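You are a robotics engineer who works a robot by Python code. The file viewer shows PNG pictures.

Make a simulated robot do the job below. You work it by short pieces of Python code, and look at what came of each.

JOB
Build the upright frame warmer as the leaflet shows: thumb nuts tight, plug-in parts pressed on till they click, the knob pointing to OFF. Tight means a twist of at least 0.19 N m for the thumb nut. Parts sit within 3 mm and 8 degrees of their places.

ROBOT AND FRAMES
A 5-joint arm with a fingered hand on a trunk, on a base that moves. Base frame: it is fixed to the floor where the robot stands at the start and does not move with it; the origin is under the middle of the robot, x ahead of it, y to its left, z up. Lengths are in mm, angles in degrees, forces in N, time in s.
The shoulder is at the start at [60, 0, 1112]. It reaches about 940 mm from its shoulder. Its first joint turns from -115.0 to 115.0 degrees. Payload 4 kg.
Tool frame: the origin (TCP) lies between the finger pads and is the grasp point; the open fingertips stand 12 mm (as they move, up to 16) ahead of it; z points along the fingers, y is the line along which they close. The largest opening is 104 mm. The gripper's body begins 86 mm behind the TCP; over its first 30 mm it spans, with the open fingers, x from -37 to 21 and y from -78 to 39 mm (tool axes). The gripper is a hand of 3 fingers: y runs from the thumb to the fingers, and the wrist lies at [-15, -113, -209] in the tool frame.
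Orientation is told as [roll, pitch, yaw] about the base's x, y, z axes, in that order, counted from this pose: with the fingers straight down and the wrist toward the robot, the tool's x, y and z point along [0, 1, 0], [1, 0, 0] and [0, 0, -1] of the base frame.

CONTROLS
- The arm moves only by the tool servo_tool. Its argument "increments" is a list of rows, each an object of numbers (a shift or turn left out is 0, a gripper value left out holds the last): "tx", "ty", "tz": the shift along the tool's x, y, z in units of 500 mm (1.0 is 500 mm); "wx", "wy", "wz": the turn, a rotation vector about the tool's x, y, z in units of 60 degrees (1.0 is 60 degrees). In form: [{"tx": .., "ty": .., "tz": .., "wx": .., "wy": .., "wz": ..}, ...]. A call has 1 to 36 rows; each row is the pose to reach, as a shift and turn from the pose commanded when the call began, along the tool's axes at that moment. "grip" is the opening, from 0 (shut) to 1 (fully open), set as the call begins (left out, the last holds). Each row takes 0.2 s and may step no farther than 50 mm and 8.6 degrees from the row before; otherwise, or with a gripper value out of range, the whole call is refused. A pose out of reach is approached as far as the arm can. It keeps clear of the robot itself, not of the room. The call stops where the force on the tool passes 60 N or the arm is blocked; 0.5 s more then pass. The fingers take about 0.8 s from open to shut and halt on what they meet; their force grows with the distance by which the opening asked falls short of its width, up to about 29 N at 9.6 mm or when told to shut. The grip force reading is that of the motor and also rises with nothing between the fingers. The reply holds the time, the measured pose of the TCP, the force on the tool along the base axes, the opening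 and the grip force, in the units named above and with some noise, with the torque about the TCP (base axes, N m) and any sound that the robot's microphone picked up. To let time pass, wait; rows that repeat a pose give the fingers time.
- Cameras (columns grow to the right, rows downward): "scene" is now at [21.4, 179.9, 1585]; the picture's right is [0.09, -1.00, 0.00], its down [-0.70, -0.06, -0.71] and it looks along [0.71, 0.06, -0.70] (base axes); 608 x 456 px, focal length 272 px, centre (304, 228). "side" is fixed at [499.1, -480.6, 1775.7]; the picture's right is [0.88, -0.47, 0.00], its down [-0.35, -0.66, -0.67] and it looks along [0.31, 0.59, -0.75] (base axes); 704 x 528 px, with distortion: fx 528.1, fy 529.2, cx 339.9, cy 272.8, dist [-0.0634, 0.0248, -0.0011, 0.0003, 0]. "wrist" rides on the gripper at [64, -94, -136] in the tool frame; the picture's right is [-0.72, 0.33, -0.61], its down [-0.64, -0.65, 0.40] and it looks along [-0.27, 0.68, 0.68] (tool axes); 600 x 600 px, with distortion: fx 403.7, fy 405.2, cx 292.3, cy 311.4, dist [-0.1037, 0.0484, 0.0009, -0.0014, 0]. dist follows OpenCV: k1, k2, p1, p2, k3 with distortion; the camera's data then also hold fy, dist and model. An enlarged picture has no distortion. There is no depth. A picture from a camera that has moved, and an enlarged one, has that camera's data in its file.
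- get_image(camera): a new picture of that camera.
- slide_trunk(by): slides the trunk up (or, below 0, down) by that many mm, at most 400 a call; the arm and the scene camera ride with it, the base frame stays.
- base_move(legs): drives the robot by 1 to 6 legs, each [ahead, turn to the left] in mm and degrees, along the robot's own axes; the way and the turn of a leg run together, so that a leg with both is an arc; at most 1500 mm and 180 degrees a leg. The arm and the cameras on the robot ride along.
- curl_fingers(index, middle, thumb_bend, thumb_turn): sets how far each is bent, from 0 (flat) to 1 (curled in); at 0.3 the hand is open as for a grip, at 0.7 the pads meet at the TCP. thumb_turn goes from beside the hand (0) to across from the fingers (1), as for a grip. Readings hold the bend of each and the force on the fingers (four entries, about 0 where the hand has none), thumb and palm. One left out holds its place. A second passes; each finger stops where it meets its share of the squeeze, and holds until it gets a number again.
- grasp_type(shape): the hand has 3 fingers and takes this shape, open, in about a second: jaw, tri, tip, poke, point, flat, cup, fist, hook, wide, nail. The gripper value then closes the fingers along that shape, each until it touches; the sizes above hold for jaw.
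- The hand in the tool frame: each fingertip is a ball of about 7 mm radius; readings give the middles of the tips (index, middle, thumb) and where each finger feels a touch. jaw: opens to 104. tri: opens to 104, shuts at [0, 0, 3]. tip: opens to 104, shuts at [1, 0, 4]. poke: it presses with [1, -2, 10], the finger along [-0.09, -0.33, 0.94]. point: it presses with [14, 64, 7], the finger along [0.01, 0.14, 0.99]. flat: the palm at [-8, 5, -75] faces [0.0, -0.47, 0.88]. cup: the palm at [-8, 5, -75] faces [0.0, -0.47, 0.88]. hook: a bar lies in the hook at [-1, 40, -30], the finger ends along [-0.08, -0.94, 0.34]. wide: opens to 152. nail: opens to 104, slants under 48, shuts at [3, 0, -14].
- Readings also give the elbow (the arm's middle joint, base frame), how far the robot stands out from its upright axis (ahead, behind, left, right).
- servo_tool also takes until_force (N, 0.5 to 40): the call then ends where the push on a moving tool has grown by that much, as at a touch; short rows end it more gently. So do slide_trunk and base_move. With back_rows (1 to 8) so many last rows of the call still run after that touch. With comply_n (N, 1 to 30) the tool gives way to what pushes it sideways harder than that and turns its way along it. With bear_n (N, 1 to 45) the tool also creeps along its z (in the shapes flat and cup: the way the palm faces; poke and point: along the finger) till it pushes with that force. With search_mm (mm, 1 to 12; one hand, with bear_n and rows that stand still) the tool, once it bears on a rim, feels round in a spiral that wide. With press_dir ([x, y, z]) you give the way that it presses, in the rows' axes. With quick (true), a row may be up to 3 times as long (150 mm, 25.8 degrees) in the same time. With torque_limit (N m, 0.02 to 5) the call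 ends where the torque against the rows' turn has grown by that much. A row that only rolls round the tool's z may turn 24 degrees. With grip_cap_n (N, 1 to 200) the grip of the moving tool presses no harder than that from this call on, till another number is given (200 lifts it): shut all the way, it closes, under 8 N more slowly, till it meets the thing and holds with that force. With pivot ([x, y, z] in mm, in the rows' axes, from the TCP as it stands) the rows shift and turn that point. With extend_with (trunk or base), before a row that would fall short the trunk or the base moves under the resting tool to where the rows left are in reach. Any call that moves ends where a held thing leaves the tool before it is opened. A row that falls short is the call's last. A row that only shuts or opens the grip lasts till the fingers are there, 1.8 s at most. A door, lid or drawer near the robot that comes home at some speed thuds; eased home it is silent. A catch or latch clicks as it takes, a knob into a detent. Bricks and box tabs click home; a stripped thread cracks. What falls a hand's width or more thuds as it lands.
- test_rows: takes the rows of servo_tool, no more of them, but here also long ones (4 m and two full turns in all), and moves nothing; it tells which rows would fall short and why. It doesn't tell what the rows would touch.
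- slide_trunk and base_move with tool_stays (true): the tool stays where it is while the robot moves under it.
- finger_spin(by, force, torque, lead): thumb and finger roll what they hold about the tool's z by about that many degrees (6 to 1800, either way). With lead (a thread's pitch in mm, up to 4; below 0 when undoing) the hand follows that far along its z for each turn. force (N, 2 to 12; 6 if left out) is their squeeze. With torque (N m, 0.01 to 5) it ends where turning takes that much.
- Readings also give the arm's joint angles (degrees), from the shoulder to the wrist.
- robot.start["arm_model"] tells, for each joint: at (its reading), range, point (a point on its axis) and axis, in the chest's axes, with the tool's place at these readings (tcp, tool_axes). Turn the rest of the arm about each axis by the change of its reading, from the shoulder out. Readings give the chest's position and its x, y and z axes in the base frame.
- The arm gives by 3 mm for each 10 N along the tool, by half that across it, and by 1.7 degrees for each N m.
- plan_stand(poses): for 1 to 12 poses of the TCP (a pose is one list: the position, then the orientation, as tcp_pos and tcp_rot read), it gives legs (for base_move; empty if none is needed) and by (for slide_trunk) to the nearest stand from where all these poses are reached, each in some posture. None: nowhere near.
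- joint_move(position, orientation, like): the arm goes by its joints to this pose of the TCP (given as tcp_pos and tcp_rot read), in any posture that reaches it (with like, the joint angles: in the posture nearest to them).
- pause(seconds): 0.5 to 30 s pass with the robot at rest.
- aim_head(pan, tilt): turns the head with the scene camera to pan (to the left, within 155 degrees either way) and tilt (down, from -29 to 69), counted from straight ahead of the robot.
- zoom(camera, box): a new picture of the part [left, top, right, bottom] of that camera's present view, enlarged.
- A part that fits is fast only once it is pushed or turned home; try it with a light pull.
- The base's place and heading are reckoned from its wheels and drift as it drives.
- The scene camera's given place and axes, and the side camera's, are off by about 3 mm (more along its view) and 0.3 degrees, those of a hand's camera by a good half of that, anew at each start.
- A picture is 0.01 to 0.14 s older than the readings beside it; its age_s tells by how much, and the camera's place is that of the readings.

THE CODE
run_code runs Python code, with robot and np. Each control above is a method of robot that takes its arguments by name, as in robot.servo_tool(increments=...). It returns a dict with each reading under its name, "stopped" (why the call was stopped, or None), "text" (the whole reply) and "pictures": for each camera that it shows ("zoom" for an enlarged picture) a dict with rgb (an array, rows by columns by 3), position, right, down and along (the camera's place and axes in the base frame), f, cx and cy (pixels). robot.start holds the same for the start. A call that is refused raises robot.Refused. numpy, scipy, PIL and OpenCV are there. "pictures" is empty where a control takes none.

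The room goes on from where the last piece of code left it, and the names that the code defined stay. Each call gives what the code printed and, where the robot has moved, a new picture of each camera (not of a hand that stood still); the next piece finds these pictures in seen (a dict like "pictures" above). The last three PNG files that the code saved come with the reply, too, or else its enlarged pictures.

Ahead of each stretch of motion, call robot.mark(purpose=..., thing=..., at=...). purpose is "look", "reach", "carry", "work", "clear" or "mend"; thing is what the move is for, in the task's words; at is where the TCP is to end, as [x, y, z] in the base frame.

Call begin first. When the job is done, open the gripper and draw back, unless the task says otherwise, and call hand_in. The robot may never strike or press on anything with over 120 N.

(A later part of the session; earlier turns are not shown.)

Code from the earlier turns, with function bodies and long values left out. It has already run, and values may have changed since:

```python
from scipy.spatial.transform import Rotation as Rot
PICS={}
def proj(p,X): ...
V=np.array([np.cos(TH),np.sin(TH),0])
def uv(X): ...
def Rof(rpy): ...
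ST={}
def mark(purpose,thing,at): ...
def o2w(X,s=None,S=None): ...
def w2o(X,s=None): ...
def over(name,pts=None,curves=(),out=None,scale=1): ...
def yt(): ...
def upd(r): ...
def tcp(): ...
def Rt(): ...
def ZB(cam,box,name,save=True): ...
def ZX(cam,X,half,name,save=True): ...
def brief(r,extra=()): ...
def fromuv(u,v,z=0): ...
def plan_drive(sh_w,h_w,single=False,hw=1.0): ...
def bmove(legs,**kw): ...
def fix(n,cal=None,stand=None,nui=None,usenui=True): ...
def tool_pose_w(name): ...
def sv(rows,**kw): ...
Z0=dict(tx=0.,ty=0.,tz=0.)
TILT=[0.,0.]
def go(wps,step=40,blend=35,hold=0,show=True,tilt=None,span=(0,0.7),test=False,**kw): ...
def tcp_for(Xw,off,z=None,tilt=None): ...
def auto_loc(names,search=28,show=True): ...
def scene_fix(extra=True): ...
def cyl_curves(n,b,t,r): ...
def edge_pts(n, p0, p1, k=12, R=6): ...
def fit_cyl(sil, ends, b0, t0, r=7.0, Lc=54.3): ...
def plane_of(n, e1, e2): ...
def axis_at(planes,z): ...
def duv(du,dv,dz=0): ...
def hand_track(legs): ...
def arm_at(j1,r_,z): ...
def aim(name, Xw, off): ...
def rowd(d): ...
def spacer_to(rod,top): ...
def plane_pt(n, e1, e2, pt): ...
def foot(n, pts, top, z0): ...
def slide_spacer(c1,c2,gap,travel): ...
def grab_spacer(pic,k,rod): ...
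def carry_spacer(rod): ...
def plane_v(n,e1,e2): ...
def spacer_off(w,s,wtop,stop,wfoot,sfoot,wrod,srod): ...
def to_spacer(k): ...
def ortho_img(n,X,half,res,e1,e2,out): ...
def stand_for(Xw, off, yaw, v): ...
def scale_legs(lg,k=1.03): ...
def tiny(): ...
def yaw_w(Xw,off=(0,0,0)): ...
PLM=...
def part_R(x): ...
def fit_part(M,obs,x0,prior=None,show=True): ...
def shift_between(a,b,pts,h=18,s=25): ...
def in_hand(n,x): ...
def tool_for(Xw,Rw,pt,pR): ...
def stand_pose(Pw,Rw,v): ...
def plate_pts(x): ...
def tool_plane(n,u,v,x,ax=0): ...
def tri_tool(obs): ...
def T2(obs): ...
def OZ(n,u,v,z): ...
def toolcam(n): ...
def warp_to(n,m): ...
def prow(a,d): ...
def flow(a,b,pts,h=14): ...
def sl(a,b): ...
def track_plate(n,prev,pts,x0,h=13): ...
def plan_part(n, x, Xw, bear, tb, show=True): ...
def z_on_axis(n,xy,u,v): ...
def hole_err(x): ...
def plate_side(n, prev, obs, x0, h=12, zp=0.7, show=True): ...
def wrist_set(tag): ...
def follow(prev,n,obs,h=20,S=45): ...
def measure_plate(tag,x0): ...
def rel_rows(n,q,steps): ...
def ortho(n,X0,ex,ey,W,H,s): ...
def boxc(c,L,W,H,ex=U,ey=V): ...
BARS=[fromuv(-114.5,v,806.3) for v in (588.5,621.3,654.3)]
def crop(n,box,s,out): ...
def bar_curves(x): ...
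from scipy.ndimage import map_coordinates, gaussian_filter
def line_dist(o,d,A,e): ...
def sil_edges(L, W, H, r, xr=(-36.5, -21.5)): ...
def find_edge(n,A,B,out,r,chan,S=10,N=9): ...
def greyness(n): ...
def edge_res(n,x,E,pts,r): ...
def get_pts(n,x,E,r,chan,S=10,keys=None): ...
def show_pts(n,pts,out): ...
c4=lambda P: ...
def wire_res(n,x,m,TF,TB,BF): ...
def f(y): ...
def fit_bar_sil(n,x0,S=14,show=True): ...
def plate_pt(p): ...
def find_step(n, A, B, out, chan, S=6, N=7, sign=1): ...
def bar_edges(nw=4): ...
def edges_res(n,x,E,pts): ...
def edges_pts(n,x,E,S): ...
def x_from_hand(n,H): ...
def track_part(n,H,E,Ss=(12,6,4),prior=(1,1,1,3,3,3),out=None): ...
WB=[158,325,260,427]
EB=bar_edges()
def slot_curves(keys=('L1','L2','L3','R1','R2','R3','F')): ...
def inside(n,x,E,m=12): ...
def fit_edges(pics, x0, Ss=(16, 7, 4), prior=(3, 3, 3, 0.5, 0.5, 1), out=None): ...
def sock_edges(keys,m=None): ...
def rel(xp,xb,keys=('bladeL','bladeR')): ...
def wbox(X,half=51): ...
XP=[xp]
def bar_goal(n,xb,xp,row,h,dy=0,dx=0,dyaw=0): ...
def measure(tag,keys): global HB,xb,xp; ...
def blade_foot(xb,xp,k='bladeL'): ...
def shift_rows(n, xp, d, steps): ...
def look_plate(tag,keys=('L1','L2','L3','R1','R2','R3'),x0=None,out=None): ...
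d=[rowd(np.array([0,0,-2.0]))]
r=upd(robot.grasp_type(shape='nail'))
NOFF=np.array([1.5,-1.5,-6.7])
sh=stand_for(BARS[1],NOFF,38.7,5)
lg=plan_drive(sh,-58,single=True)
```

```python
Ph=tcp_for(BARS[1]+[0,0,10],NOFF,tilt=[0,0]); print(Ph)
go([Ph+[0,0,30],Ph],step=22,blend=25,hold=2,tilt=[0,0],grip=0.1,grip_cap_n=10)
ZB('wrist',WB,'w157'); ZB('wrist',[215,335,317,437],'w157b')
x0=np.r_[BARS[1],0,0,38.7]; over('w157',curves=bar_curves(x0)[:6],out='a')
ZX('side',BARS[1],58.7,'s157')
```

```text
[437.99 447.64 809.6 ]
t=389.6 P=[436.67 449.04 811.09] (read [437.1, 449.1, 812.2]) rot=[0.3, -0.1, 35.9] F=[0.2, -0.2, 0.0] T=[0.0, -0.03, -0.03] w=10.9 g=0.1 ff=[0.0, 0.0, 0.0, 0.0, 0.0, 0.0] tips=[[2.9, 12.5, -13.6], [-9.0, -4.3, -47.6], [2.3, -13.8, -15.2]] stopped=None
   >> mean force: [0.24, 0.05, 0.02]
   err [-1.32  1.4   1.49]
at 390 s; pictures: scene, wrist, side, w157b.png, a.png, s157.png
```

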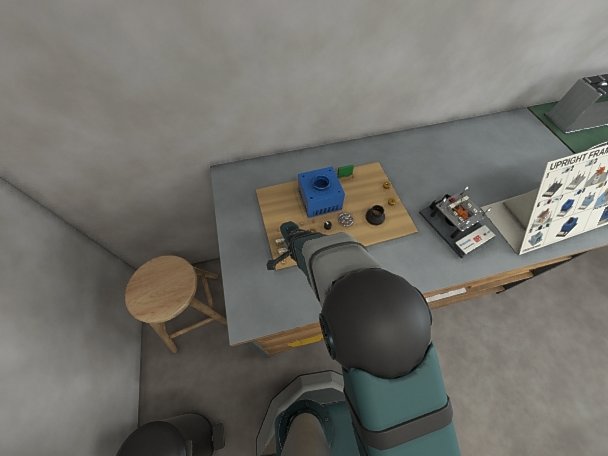

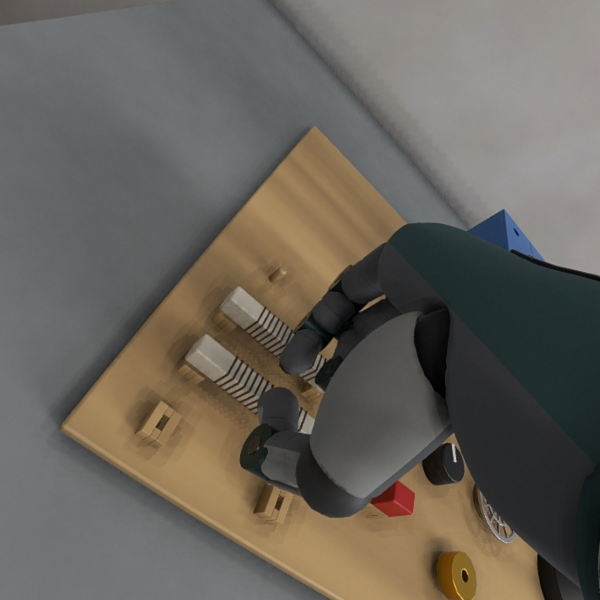

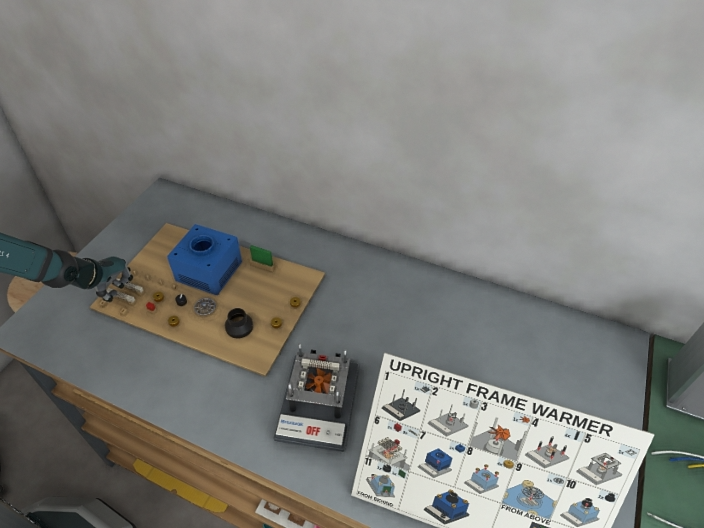

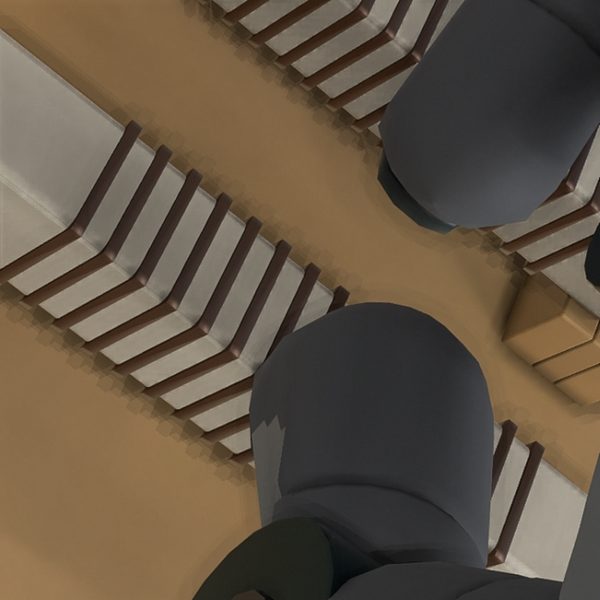

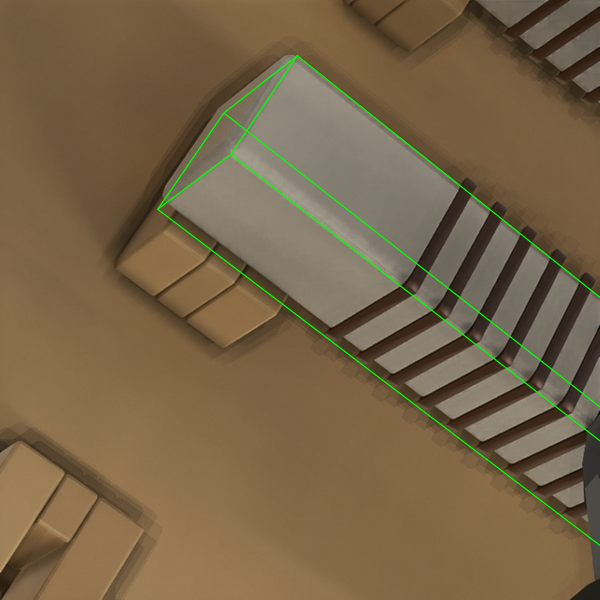

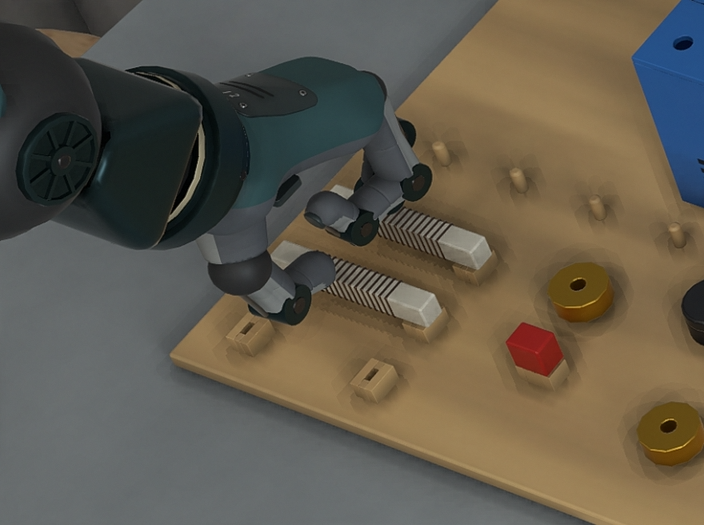

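```python
H0=in_hand('w157',np.r_[BARS[1],0,0,38.7])
xb,H=track_part('w157',H0,EB,prior=(2,2,2,1,.5,2),out='a'); print(uv(xb[:3]),xb[3:])
for u,v in ((378,176),(386,194),(440,232),(452,231)):
    print([tool_plane('w157b',u,v,y,1).round(1) for y in (6,7,8,9)])
crop('w157b',(340,100,560,320),4,'b'); crop('s157',(230,160,450,340),5,'c')
```

```text
in hand [ 0.21 -0.52  5.17] back-up,right-down,yaw [-0.   -0.22  0.25] med res 0.012 n 92
[-115.12  622.06  805.92] [ 0.13 -0.11 38.73]
[array([ 6.9,  6. , -7.1]), array([ 6.3,  7. , -5.8]), array([ 5.8,  8. , -4.5]), array([ 5.2,  9. , -3.2])]
[array([ 5.2,  6. , -6.1]), array([ 4.7,  7. , -4.8]), array([ 4.1,  8. , -3.5]), array([ 3.5,  9. , -2.2])]
[array([ 0.2,  6. , -6.7]), array([-0.4,  7. , -5.4]), array([-1. ,  8. , -4.1]), array([-1.7,  9. , -2.8])]
[array([-0.1,  6. , -7.7]), array([-0.8,  7. , -6.4]), array([-1.4,  8. , -5.1]), array([-2. ,  9. , -3.8])]
at 390 s; pictures: a.png, b.png, c.png
```

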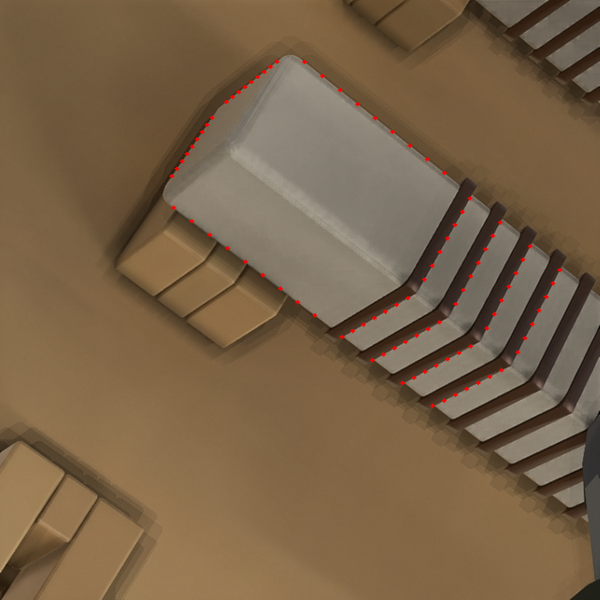

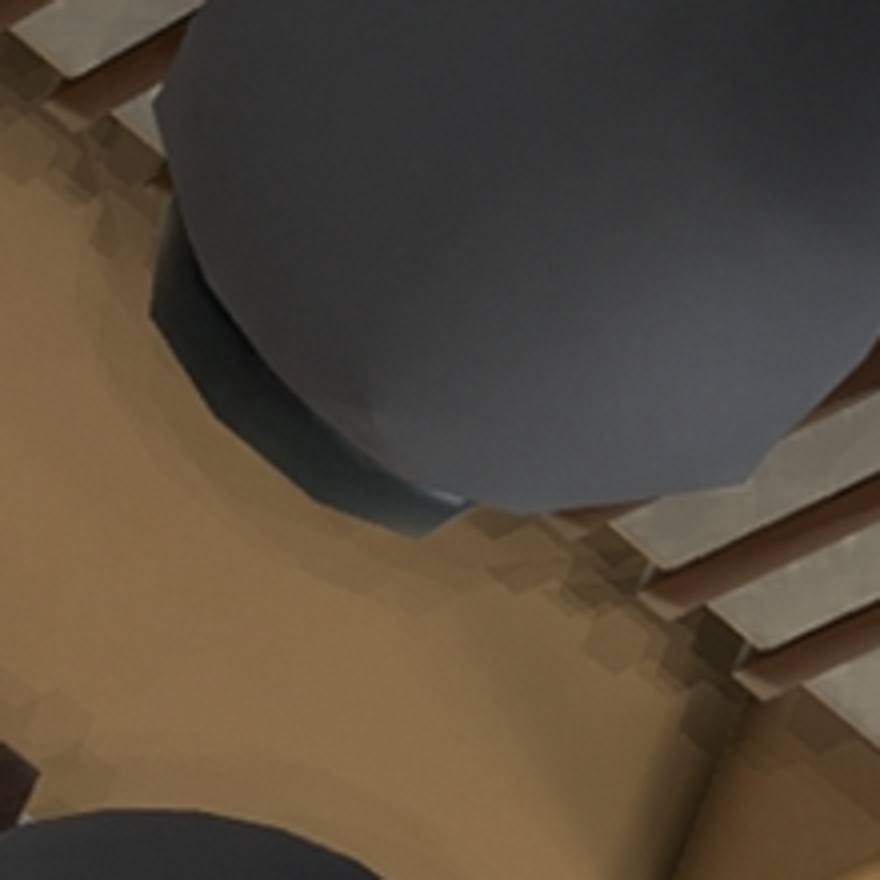

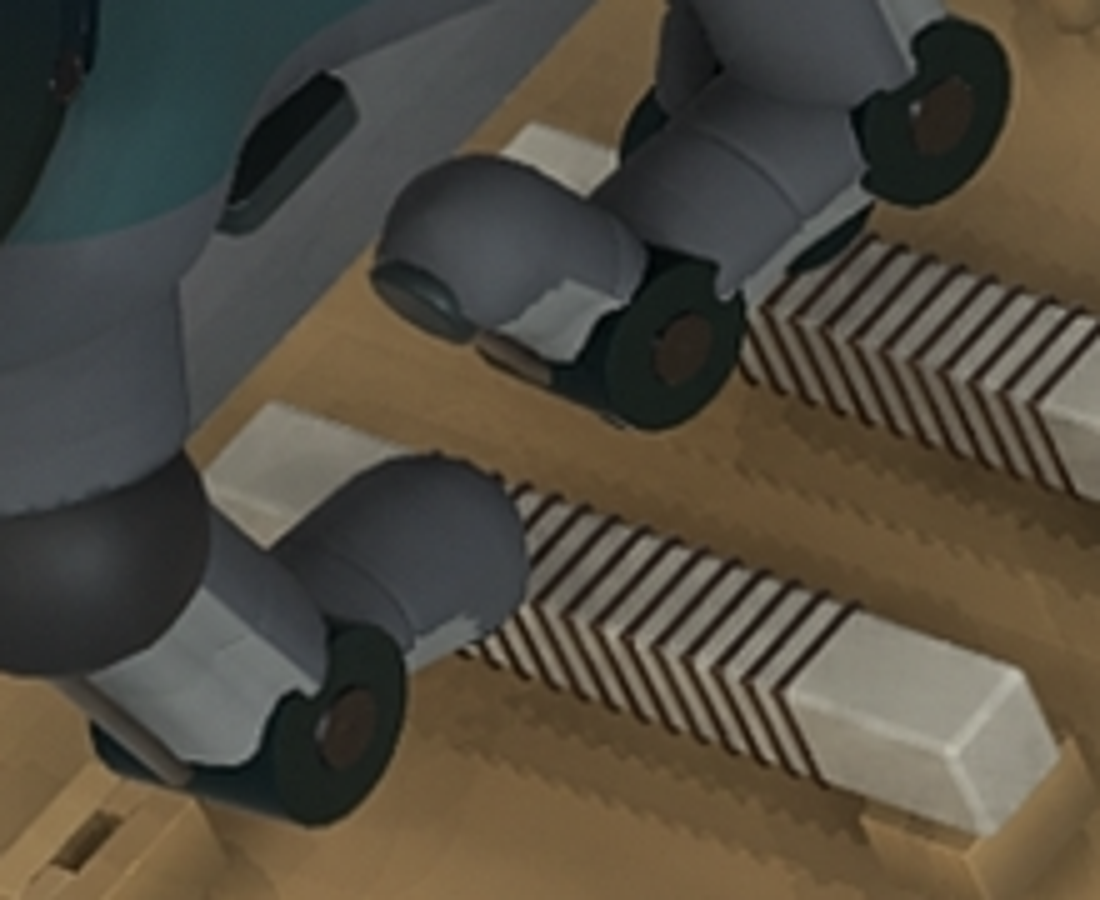

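```python
BIAS=np.array([0.14,-0.42,-0.48])
def tool_shift_rows(dt,fr):
    d=Rt()@np.array(dt,float); return [rowd(np.r_[d[:2]*min(1,2*f),d[2]*f]) for f in fr]
NOFF=np.array([1.8,-1.2,-6.7])
dt=H[0]+BIAS-NOFF; print(dt)
sv(tool_shift_rows(dt,[.3,.6,.85,1,1,1]),until_force=2)
ZB('wrist',[165,310,267,412],'w158',False)
xb,H=track_part('w158',in_hand('w158',xb),EB,prior=(2,2,2,1,.5,2),out='a'); print(H[0]+BIAS)
ZB('wrist',[225,320,327,422],'w158b'); ZX('side',BARS[1],58.7,'s158',False); crop('s158',(230,170,450,350),5,'c')
```

```text
[-1.45  0.26 11.39]
t=391.0 P=[438.39 447.32 799.09] (read [438.5, 447.8, 799.3]) rot=[0.1, -0.2, 35.8] F=[0.3, -0.8, -0.1] T=[0.0, 0.0, 0.0] w=11.0 g=0.0 ff=[1.4, 0.0, 0.0, 0.0, 0.1, 0.1] tips=[[2.9, 12.5, -13.6], [-9.0, -4.3, -47.6], [2.3, -13.8, -15.2]] stopped=None
   >> mean force: [0.04, 0.2, 0.99]
   >> touch: [[-1.0, 31.0, -18.5], -, -]
in hand [ 2.03  0.02 -6.44] back-up,right-down,yaw [-0.   -0.18  0.33] med res 0.011 n 92
[ 2.17 -0.4  -6.92]
at 391 s; pictures: scene, wrist, side, a.png, w158b.png, c.png
```

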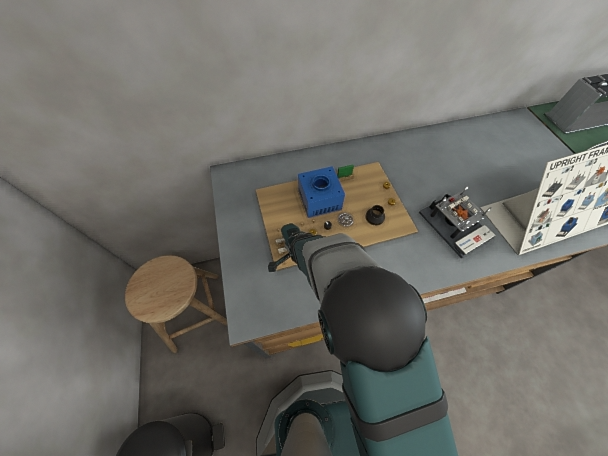

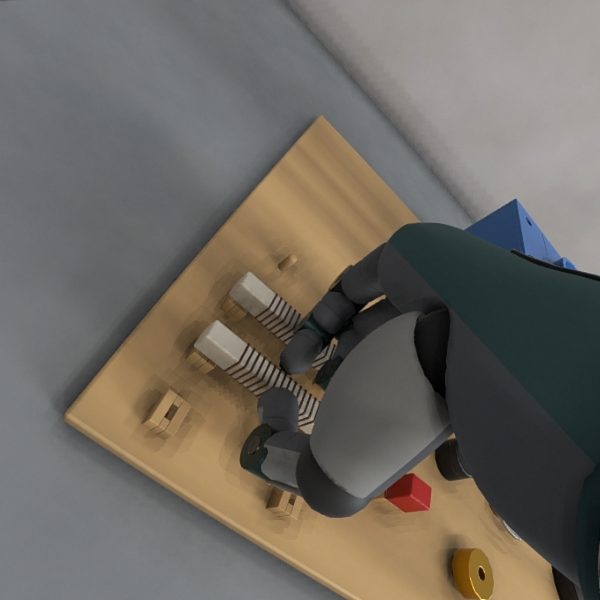

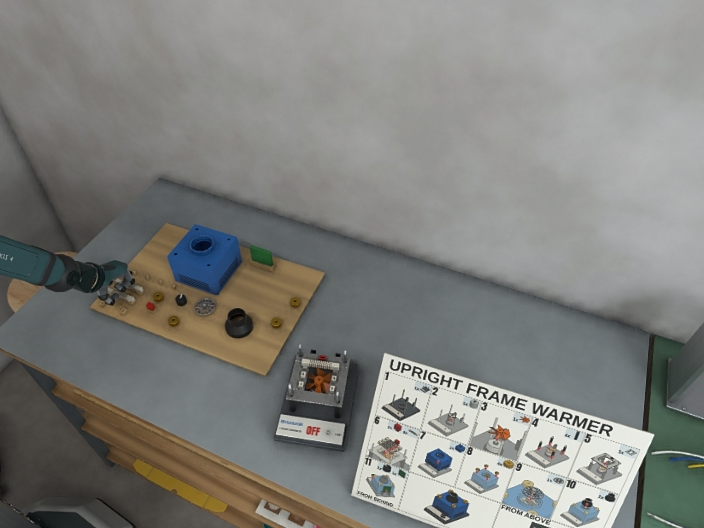

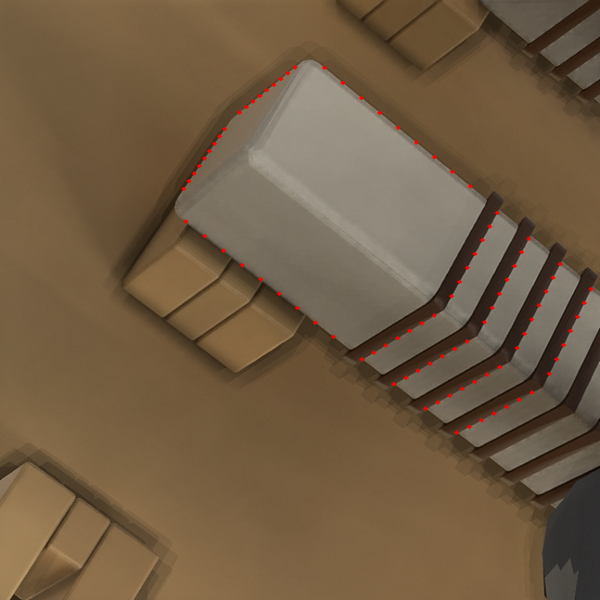

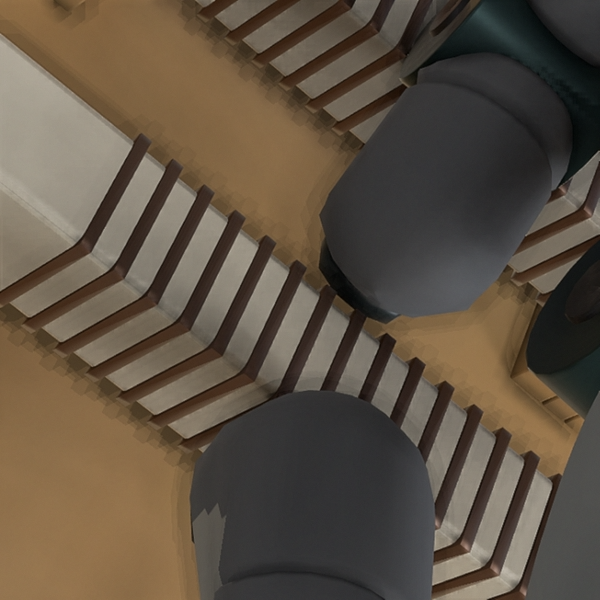

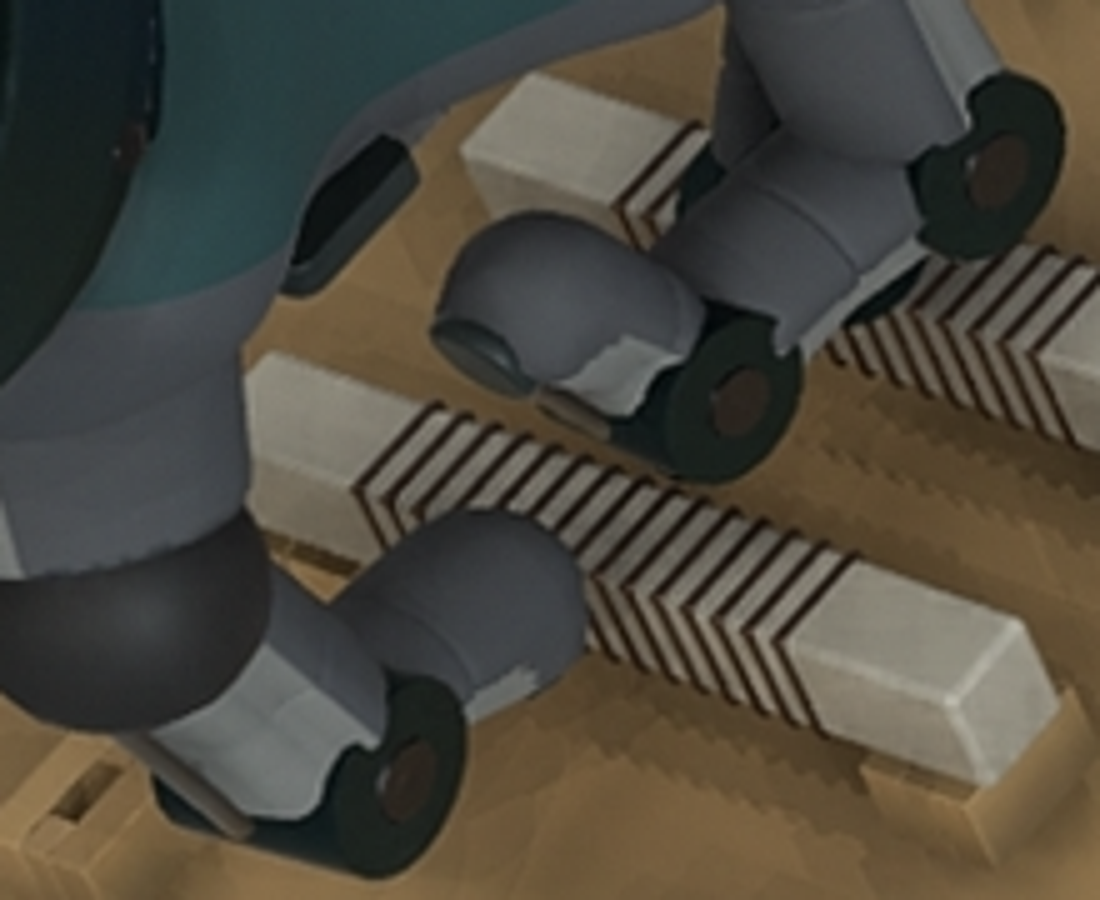

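```python
R=part_R(xb); xt_=xb.copy(); xt_[:3]+=tool_pose_w('w158')[1]@BIAS
c5=lambda u,v:np.array([(u+.5)/5-.5+230,(v+.5)/5-.5+170])
q=fix('s158')
offs=[c5(u,v)-proj(q,xt_[:3]+R@np.array(X)) for X,(u,v) in (([-37.7,-4.7,-.3],(232,455)),([37.7,-4.7,-.3],(952,700)),([21,-5.27,.27],(780,640)),([21,5.27,.27],(857,557)),([-21,5.27,.27],(438,405)),([-21,-5.27,.27],(357,487)))]
print(np.round(offs,1)); o_=np.mean(offs[1:],0)
for (uw,vw),(us,vs) in (((319,264),(432,330)),((386,323),(530,395))):
    s_=c5(us,vs)-o_; X=T2([('w158b',uw,vw),('s158',s_[0],s_[1])]); X=X[0] if isinstance(X,tuple) else X; print((X-xt_[:3])@R)
```

```text
[[-0.8 13.6]
 [-6.1  7.5]
 [-5.7  7.7]
 [-6.8  9.6]
 [-7.7  9.6]
 [-7.1  7.9]]
[-11.23  -1.56  15.95]
[-3.39 -0.5  12.14]
at 391 s; pictures: none, as the robot has not moved
```

```python
sv([Z0]*4,grip=0,grip_cap_n=10)
WB2=[165,310,267,412]
ZB('wrist',WB2,'w159',False)
xb,H=track_part('w159',H,EB,Ss=(20,8,4),prior=(2,2,2,3,3,3),out='a'); print(uv(xb[:3]),xb[3:])
ZB('wrist',[225,320,327,422],'w159b')
```

```text
t=392.7 P=[438.72 447.59 799.33] (read [438.8, 448.1, 799.6]) rot=[0.1, -0.1, 35.8] F=[2.1, 0.2, 1.9] T=[-0.02, -0.01, -0.04] w=5.3 g=10.0 ff=[9.0, 0.0, 0.0, 0.0, 7.2, 0.1] tips=[[2.9, 8.2, -13.8], [-8.7, -4.4, -57.4], [2.0, -13.0, -15.2]] stopped=None
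   >> mean force: [1.47, 0.18, 0.85]
   >> touch: [[-0.9, 2.4, -7.5], -, [-0.6, -6.9, -8.7]]
in hand [ 2.16 -1.84 -6.62] back-up,right-down,yaw [ 5.66 -0.21  0.19] med res 0.012 n 91
[-114.68  621.52  805.95] [ 5.8  -0.13 38.67]
at 393 s; pictures: scene, wrist, side, a.png, w159b.png
```

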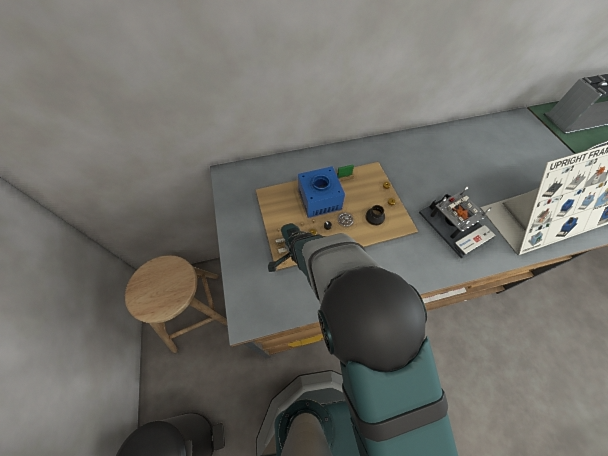

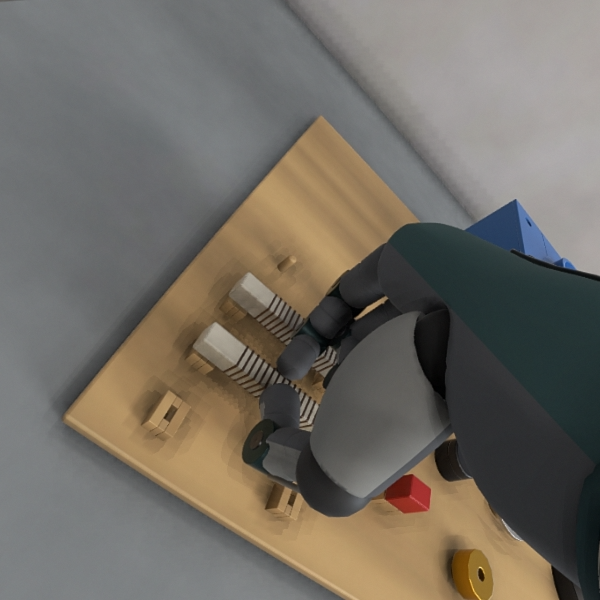

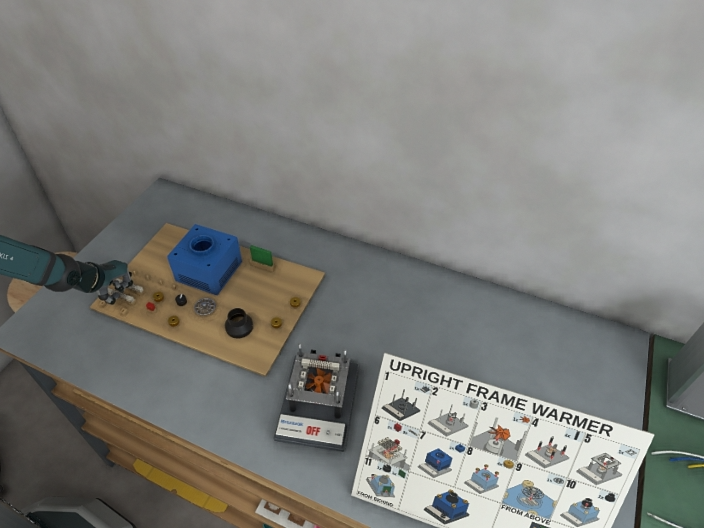

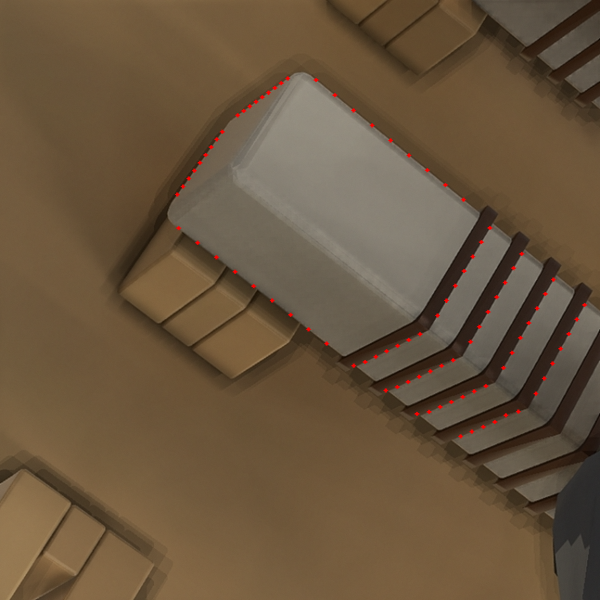

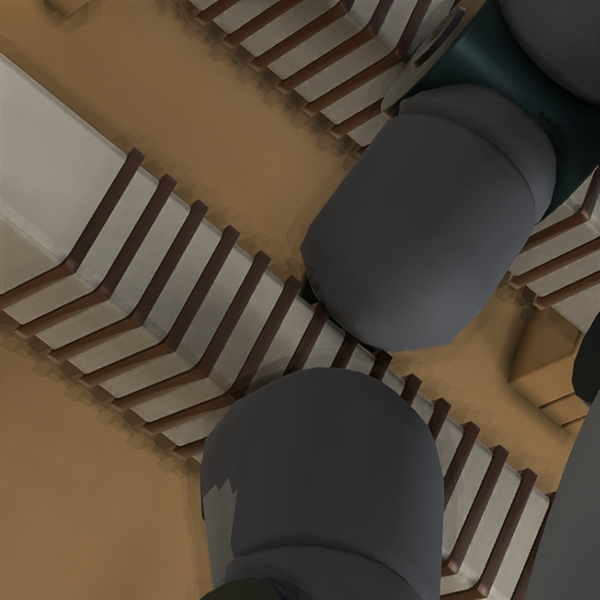

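```python
mark('reach','heater bar',tcp())
Pc,Rc=tool_pose_w('w159')
Xup=x_from_hand('w159',H)[:3]+Rc@BIAS+V*1.25      # the bar's top once it stands upright again
def pose_rows(n,Xw,off,tilt,steps):
    # rows that bring tool point off onto Xw (as judged in picture n) with that tilt
    Pc,Rc=tool_pose_w(n); s=PICS[n]['stand']; dP=Pc-o2w(PICS[n]['tcp'],s)
    P=tcp_for(np.array(Xw)-dP,off,tilt=tilt); return rel_rows(n,np.r_[P,tilt],steps),P
rows,P=pose_rows('w159',Xup,[1.8,-1.9,-7.4],[0,-4],[(0,0),(0,0),(.5,0.3),(1,0),(1,0),(1,0)]); print(P-tcp())
sv(rows,grip=0.1,until_force=3); TILT[:]=[0,-4]
ZB('wrist',WB2,'w160',False)
xb,H=track_part('w160',in_hand('w160',np.r_[Xup,0,0,38.7]),EB,Ss=(20,8,4),prior=(2,2,2,3,3,3),out='a'); print(H[0]+BIAS,xb[3:])
ZB('wrist',[225,320,327,422],'w160b')
```

```text
[ 0.84  1.23 -0.16]
t=394.7 P=[437.94 449.27 798.71] (read [438.9, 448.5, 799.3]) rot=[0.3, -3.7, 35.7] F=[-0.5, 0.0, -0.6] T=[0.02, -0.03, 0.0] w=11.1 g=0.1 ff=[0.0, 0.1, 0.0, 0.0, 0.0, 0.1] tips=[[3.7, 11.5, -13.6], [-9.6, -4.2, -48.2], [3.2, -13.0, -14.7]] stopped=None
   >> mean force: [0.12, 0.08, 0.23]
in hand [ 1.14 -1.08 -7.25] back-up,right-down,yaw [-3.63 -0.24  0.17] med res 0.011 n 92
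[ 1.28 -1.5  -7.73] [ 0.18 -0.04 38.69]
at 395 s; pictures: scene, wrist, side, a.png, w160b.png
```

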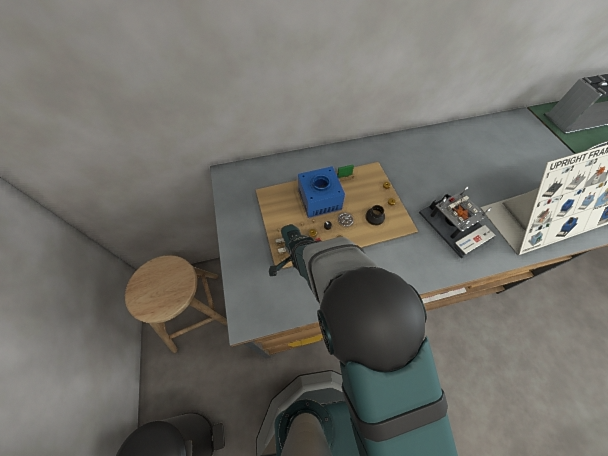

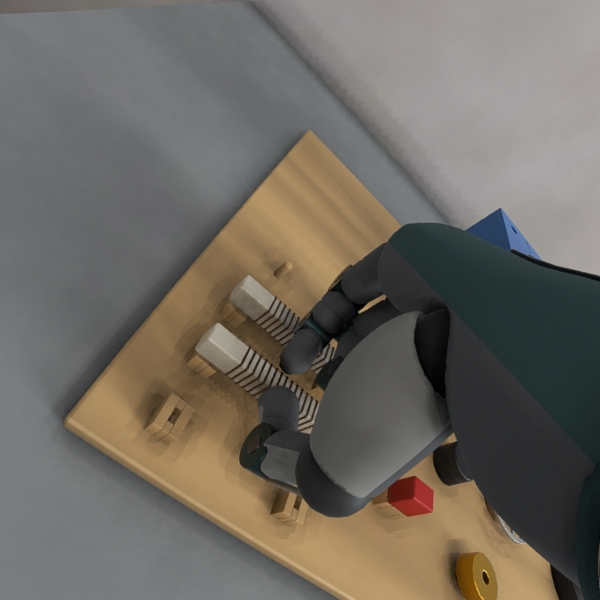

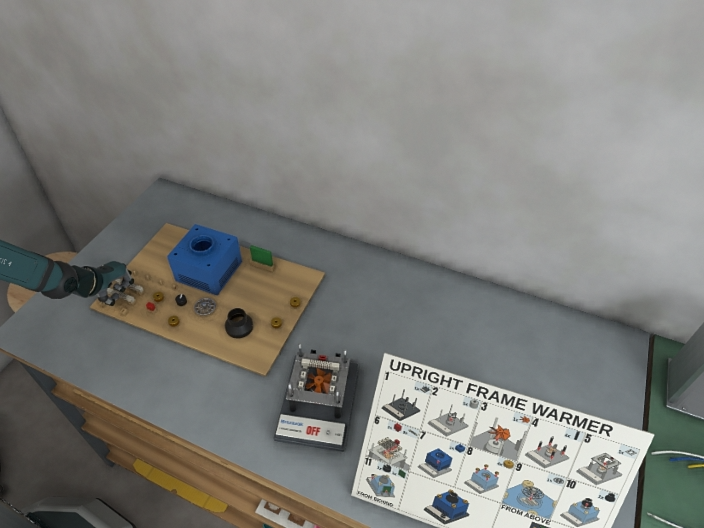

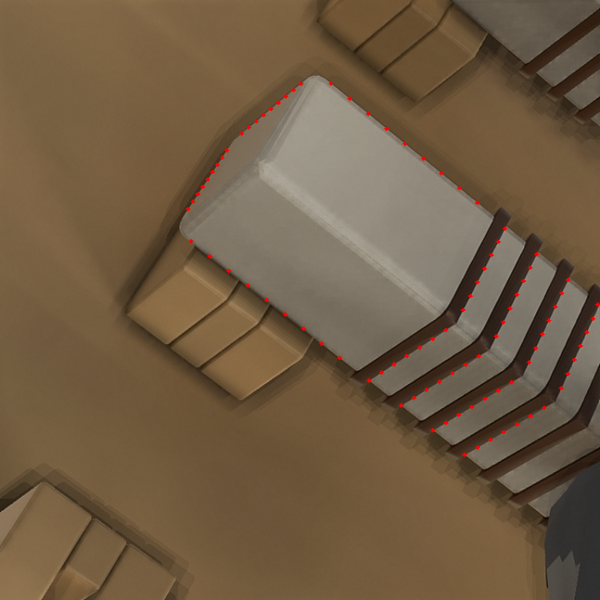

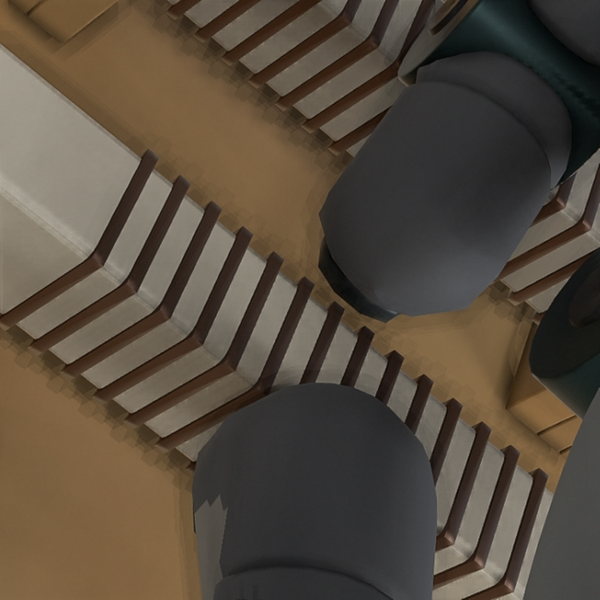

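```python
sv([Z0]*4,grip=0,grip_cap_n=5)
ZB('wrist',WB2,'w161',False)
xb,H=track_part('w161',H,EB,Ss=(20,8,4),prior=(2,2,2,3,3,3)); print(H[0]+BIAS,xb[3:])
ZB('wrist',[225,320,327,422],'w161b')
```

```text
t=396.2 P=[438.14 449.34 798.61] (read [439.2, 448.6, 799.2]) rot=[0.3, -3.8, 35.8] F=[-0.3, 0.9, -0.1] T=[0.0, -0.01, -0.02] w=6.5 g=5.3 ff=[3.8, 0.1, 0.1, 0.0, 3.7, 0.0] tips=[[2.7, 8.3, -13.6], [-8.9, -4.1, -55.2], [2.8, -12.2, -14.8]] stopped=None
   >> mean force: [0.17, -0.07, 0.21]
   >> touch: [[-0.5, 4.6, -9.7], -, [-0.1, -5.9, -9.5]]
in hand [ 1.19 -1.17 -7.35] back-up,right-down,yaw [-3.52 -0.23  0.43] med res 0.011 n 92
[ 1.33 -1.59 -7.83] [ 0.29 -0.04 38.94]
at 396 s; pictures: scene, wrist, side, w161b.png
```

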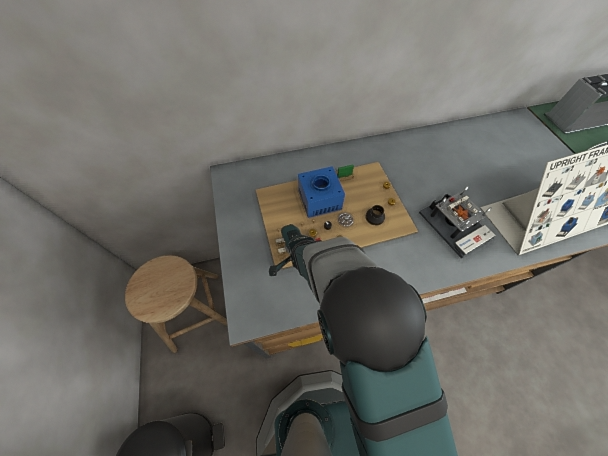

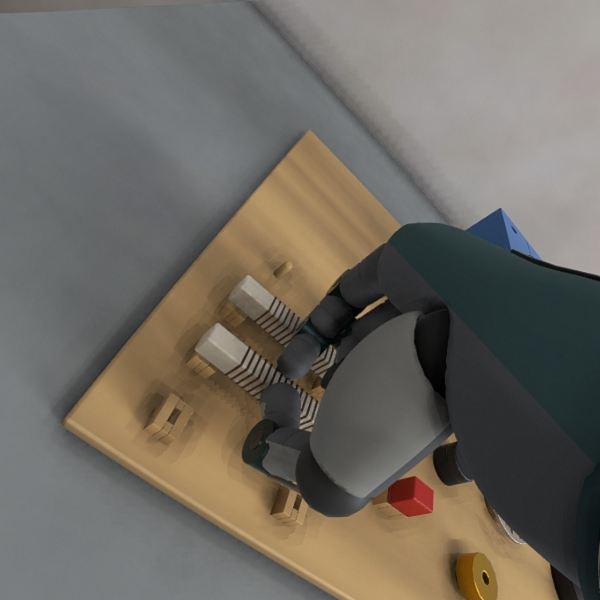

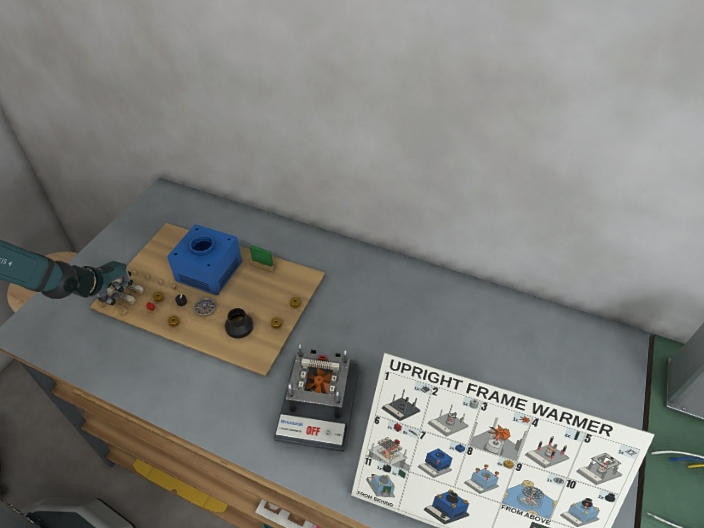

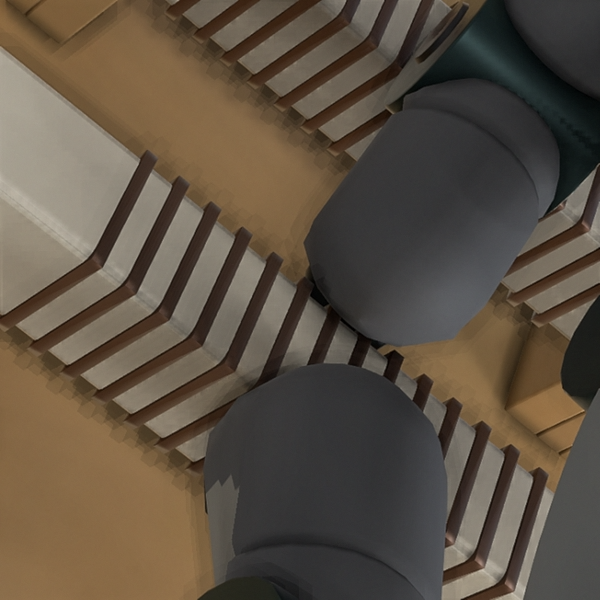

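```python
Xt=plate_pt([0,0,7.7+12])
mark('carry','heater bar',w2o(Xt)-[0,0,7])
sv([rowd(np.array([0,0,z])) for z in (2,5,9,14)])
ZB('wrist',WB2,'w162',False)
xb,H=track_part('w162',H,EB,Ss=(20,8,4),prior=(2,2,2,3,3,3),out='a'); print(H[0]+BIAS,xb[3:])
```

```text
t=397.5 P=[439.43 447.45 813.  ] (read [439.0, 449.8, 811.9]) rot=[0.3, -4.0, 36.0] F=[0.1, -1.2, -0.9] T=[-0.05, -0.04, -0.03] w=6.5 g=5.0 ff=[3.6, 0.0, 0.0, 0.1, 3.5, 0.1] tips=[[2.7, 8.3, -13.6], [-7.6, -3.3, -57.3], [2.8, -12.2, -14.8]] stopped=None
   >> touch: [[0.2, 4.1, -9.1], -, [-0.1, -5.6, -8.7]]
in hand [ 1.34 -1.27 -7.24] back-up,right-down,yaw [-2.51 -3.47  0.23] med res 0.003 n 92
[ 1.48 -1.69 -7.72] [ 1.4  -3.26 38.64]
at 397 s; pictures: scene, wrist, side, a.png
```

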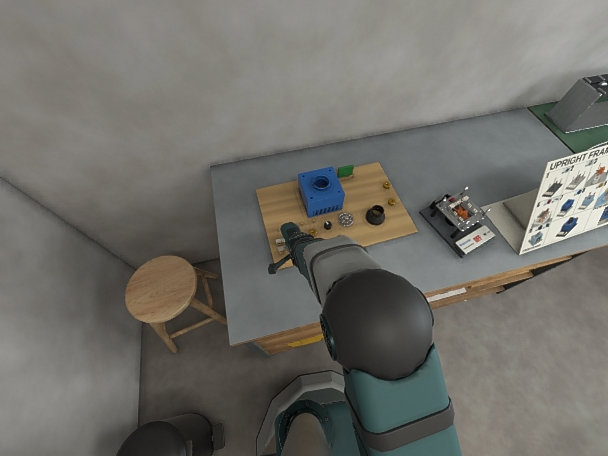

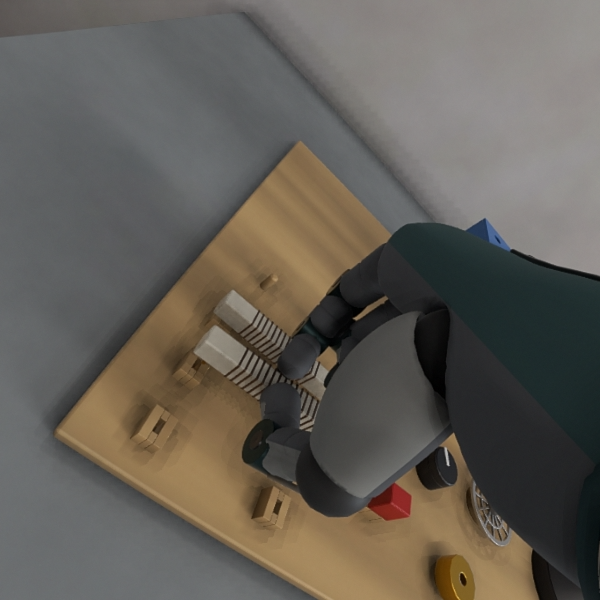

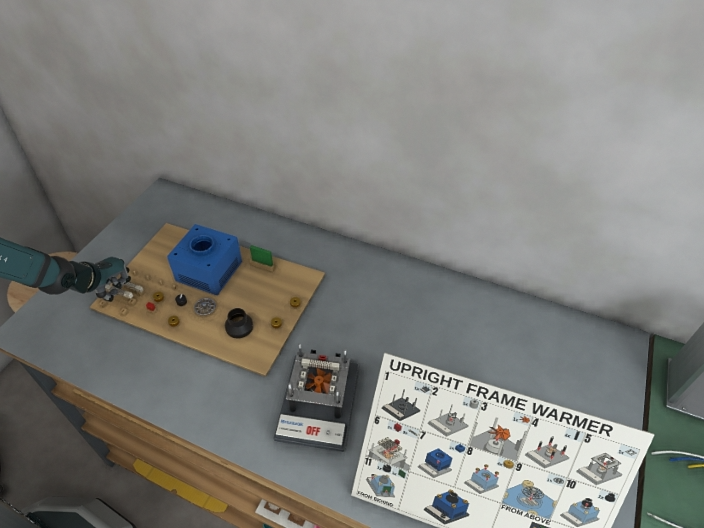

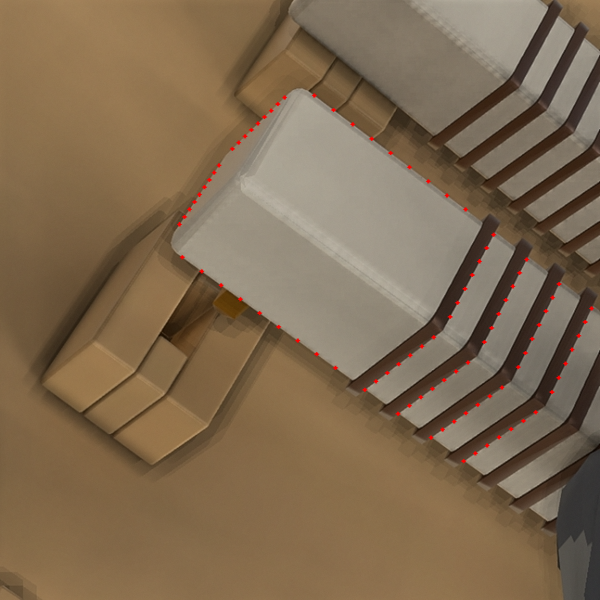

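```python
go([tcp()+[0,0,105]],step=25,grip=0,grip_cap_n=9)
ZB('wrist',WB2,'w163',False)
xb,H=track_part('w163',H,EB,Ss=(20,8,4),prior=(2,2,2,3,3,3),out='a'); print(H[0]+BIAS,xb[3:])
XPL=np.r_[fromuv(431.4,575.3,850.5),0,0,52.2]
def place_plan(H,Xt,bear,v=12):
    Rp=part_R(np.r_[0,0,0,0,0,bear]); Ht=(H[0],H[1])
    # keep the hand unrolled: take only the in-hand yaw and lean into account
    w=np.degrees(Rot.from_matrix(np.diag([-1,1,-1.])@H[1]).as_rotvec()); Rw=Rof([0,w[0],bear-w[2]]); Pw=Xt-Rw@H[0]
    sh=stand_pose(Pw,Rw,v); print('tcp uv',uv(Pw),'yaw',bear-w[2],'shoulder',uv(sh)); return Pw,sh
Pw,sh=place_plan(H,XPL[:3]+[0,0,20],52.2,v=10)
lg=plan_drive(sh,-45,single=True); print(hand_track(lg),ST['joint angles'])
```

```text
t=399.0 P=[439.32 448.09 916.77] (read [438.3, 448.8, 917.9]) rot=[-0.1, -4.1, 36.2] F=[-0.9, 0.2, -0.7] T=[0.02, -0.01, 0.03] w=6.1 g=8.7 ff=[6.7, 0.0, 0.0, 0.0, 6.6, 0.0] tips=[[2.7, 8.3, -13.6], [-7.6, -2.5, -59.6], [2.8, -12.2, -14.8]] stopped=None
   >> touch: [[-1.1, 4.3, -7.9], -, [-1.1, -6.2, -7.5]]
   err [-0.11  0.64 -1.23]
in hand [ 1.66 -1.48 -7.05] back-up,right-down,yaw [-0.89 -6.17 -1.57] med res 0.003 n 90
[ 1.8  -1.9  -7.53] [ 3.33 -6.28 37.2 ]
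tcp uv [432.59 577.27 863.47] yaw 53.773133925592234 shoulder [601.  10.   0.]
legs [[699.0, 14.62]] end heading -47.3 centre uv [541.44   3.13] max v 12.2
[[ 22. 607.]
 [157. 598.]
 [293. 598.]
 [429. 606.]] [-98.2, 36.5, 0.0, 102.7, 0.0, -0.3, -0.1]
at 399 s; pictures: scene, wrist, side, a.png
```

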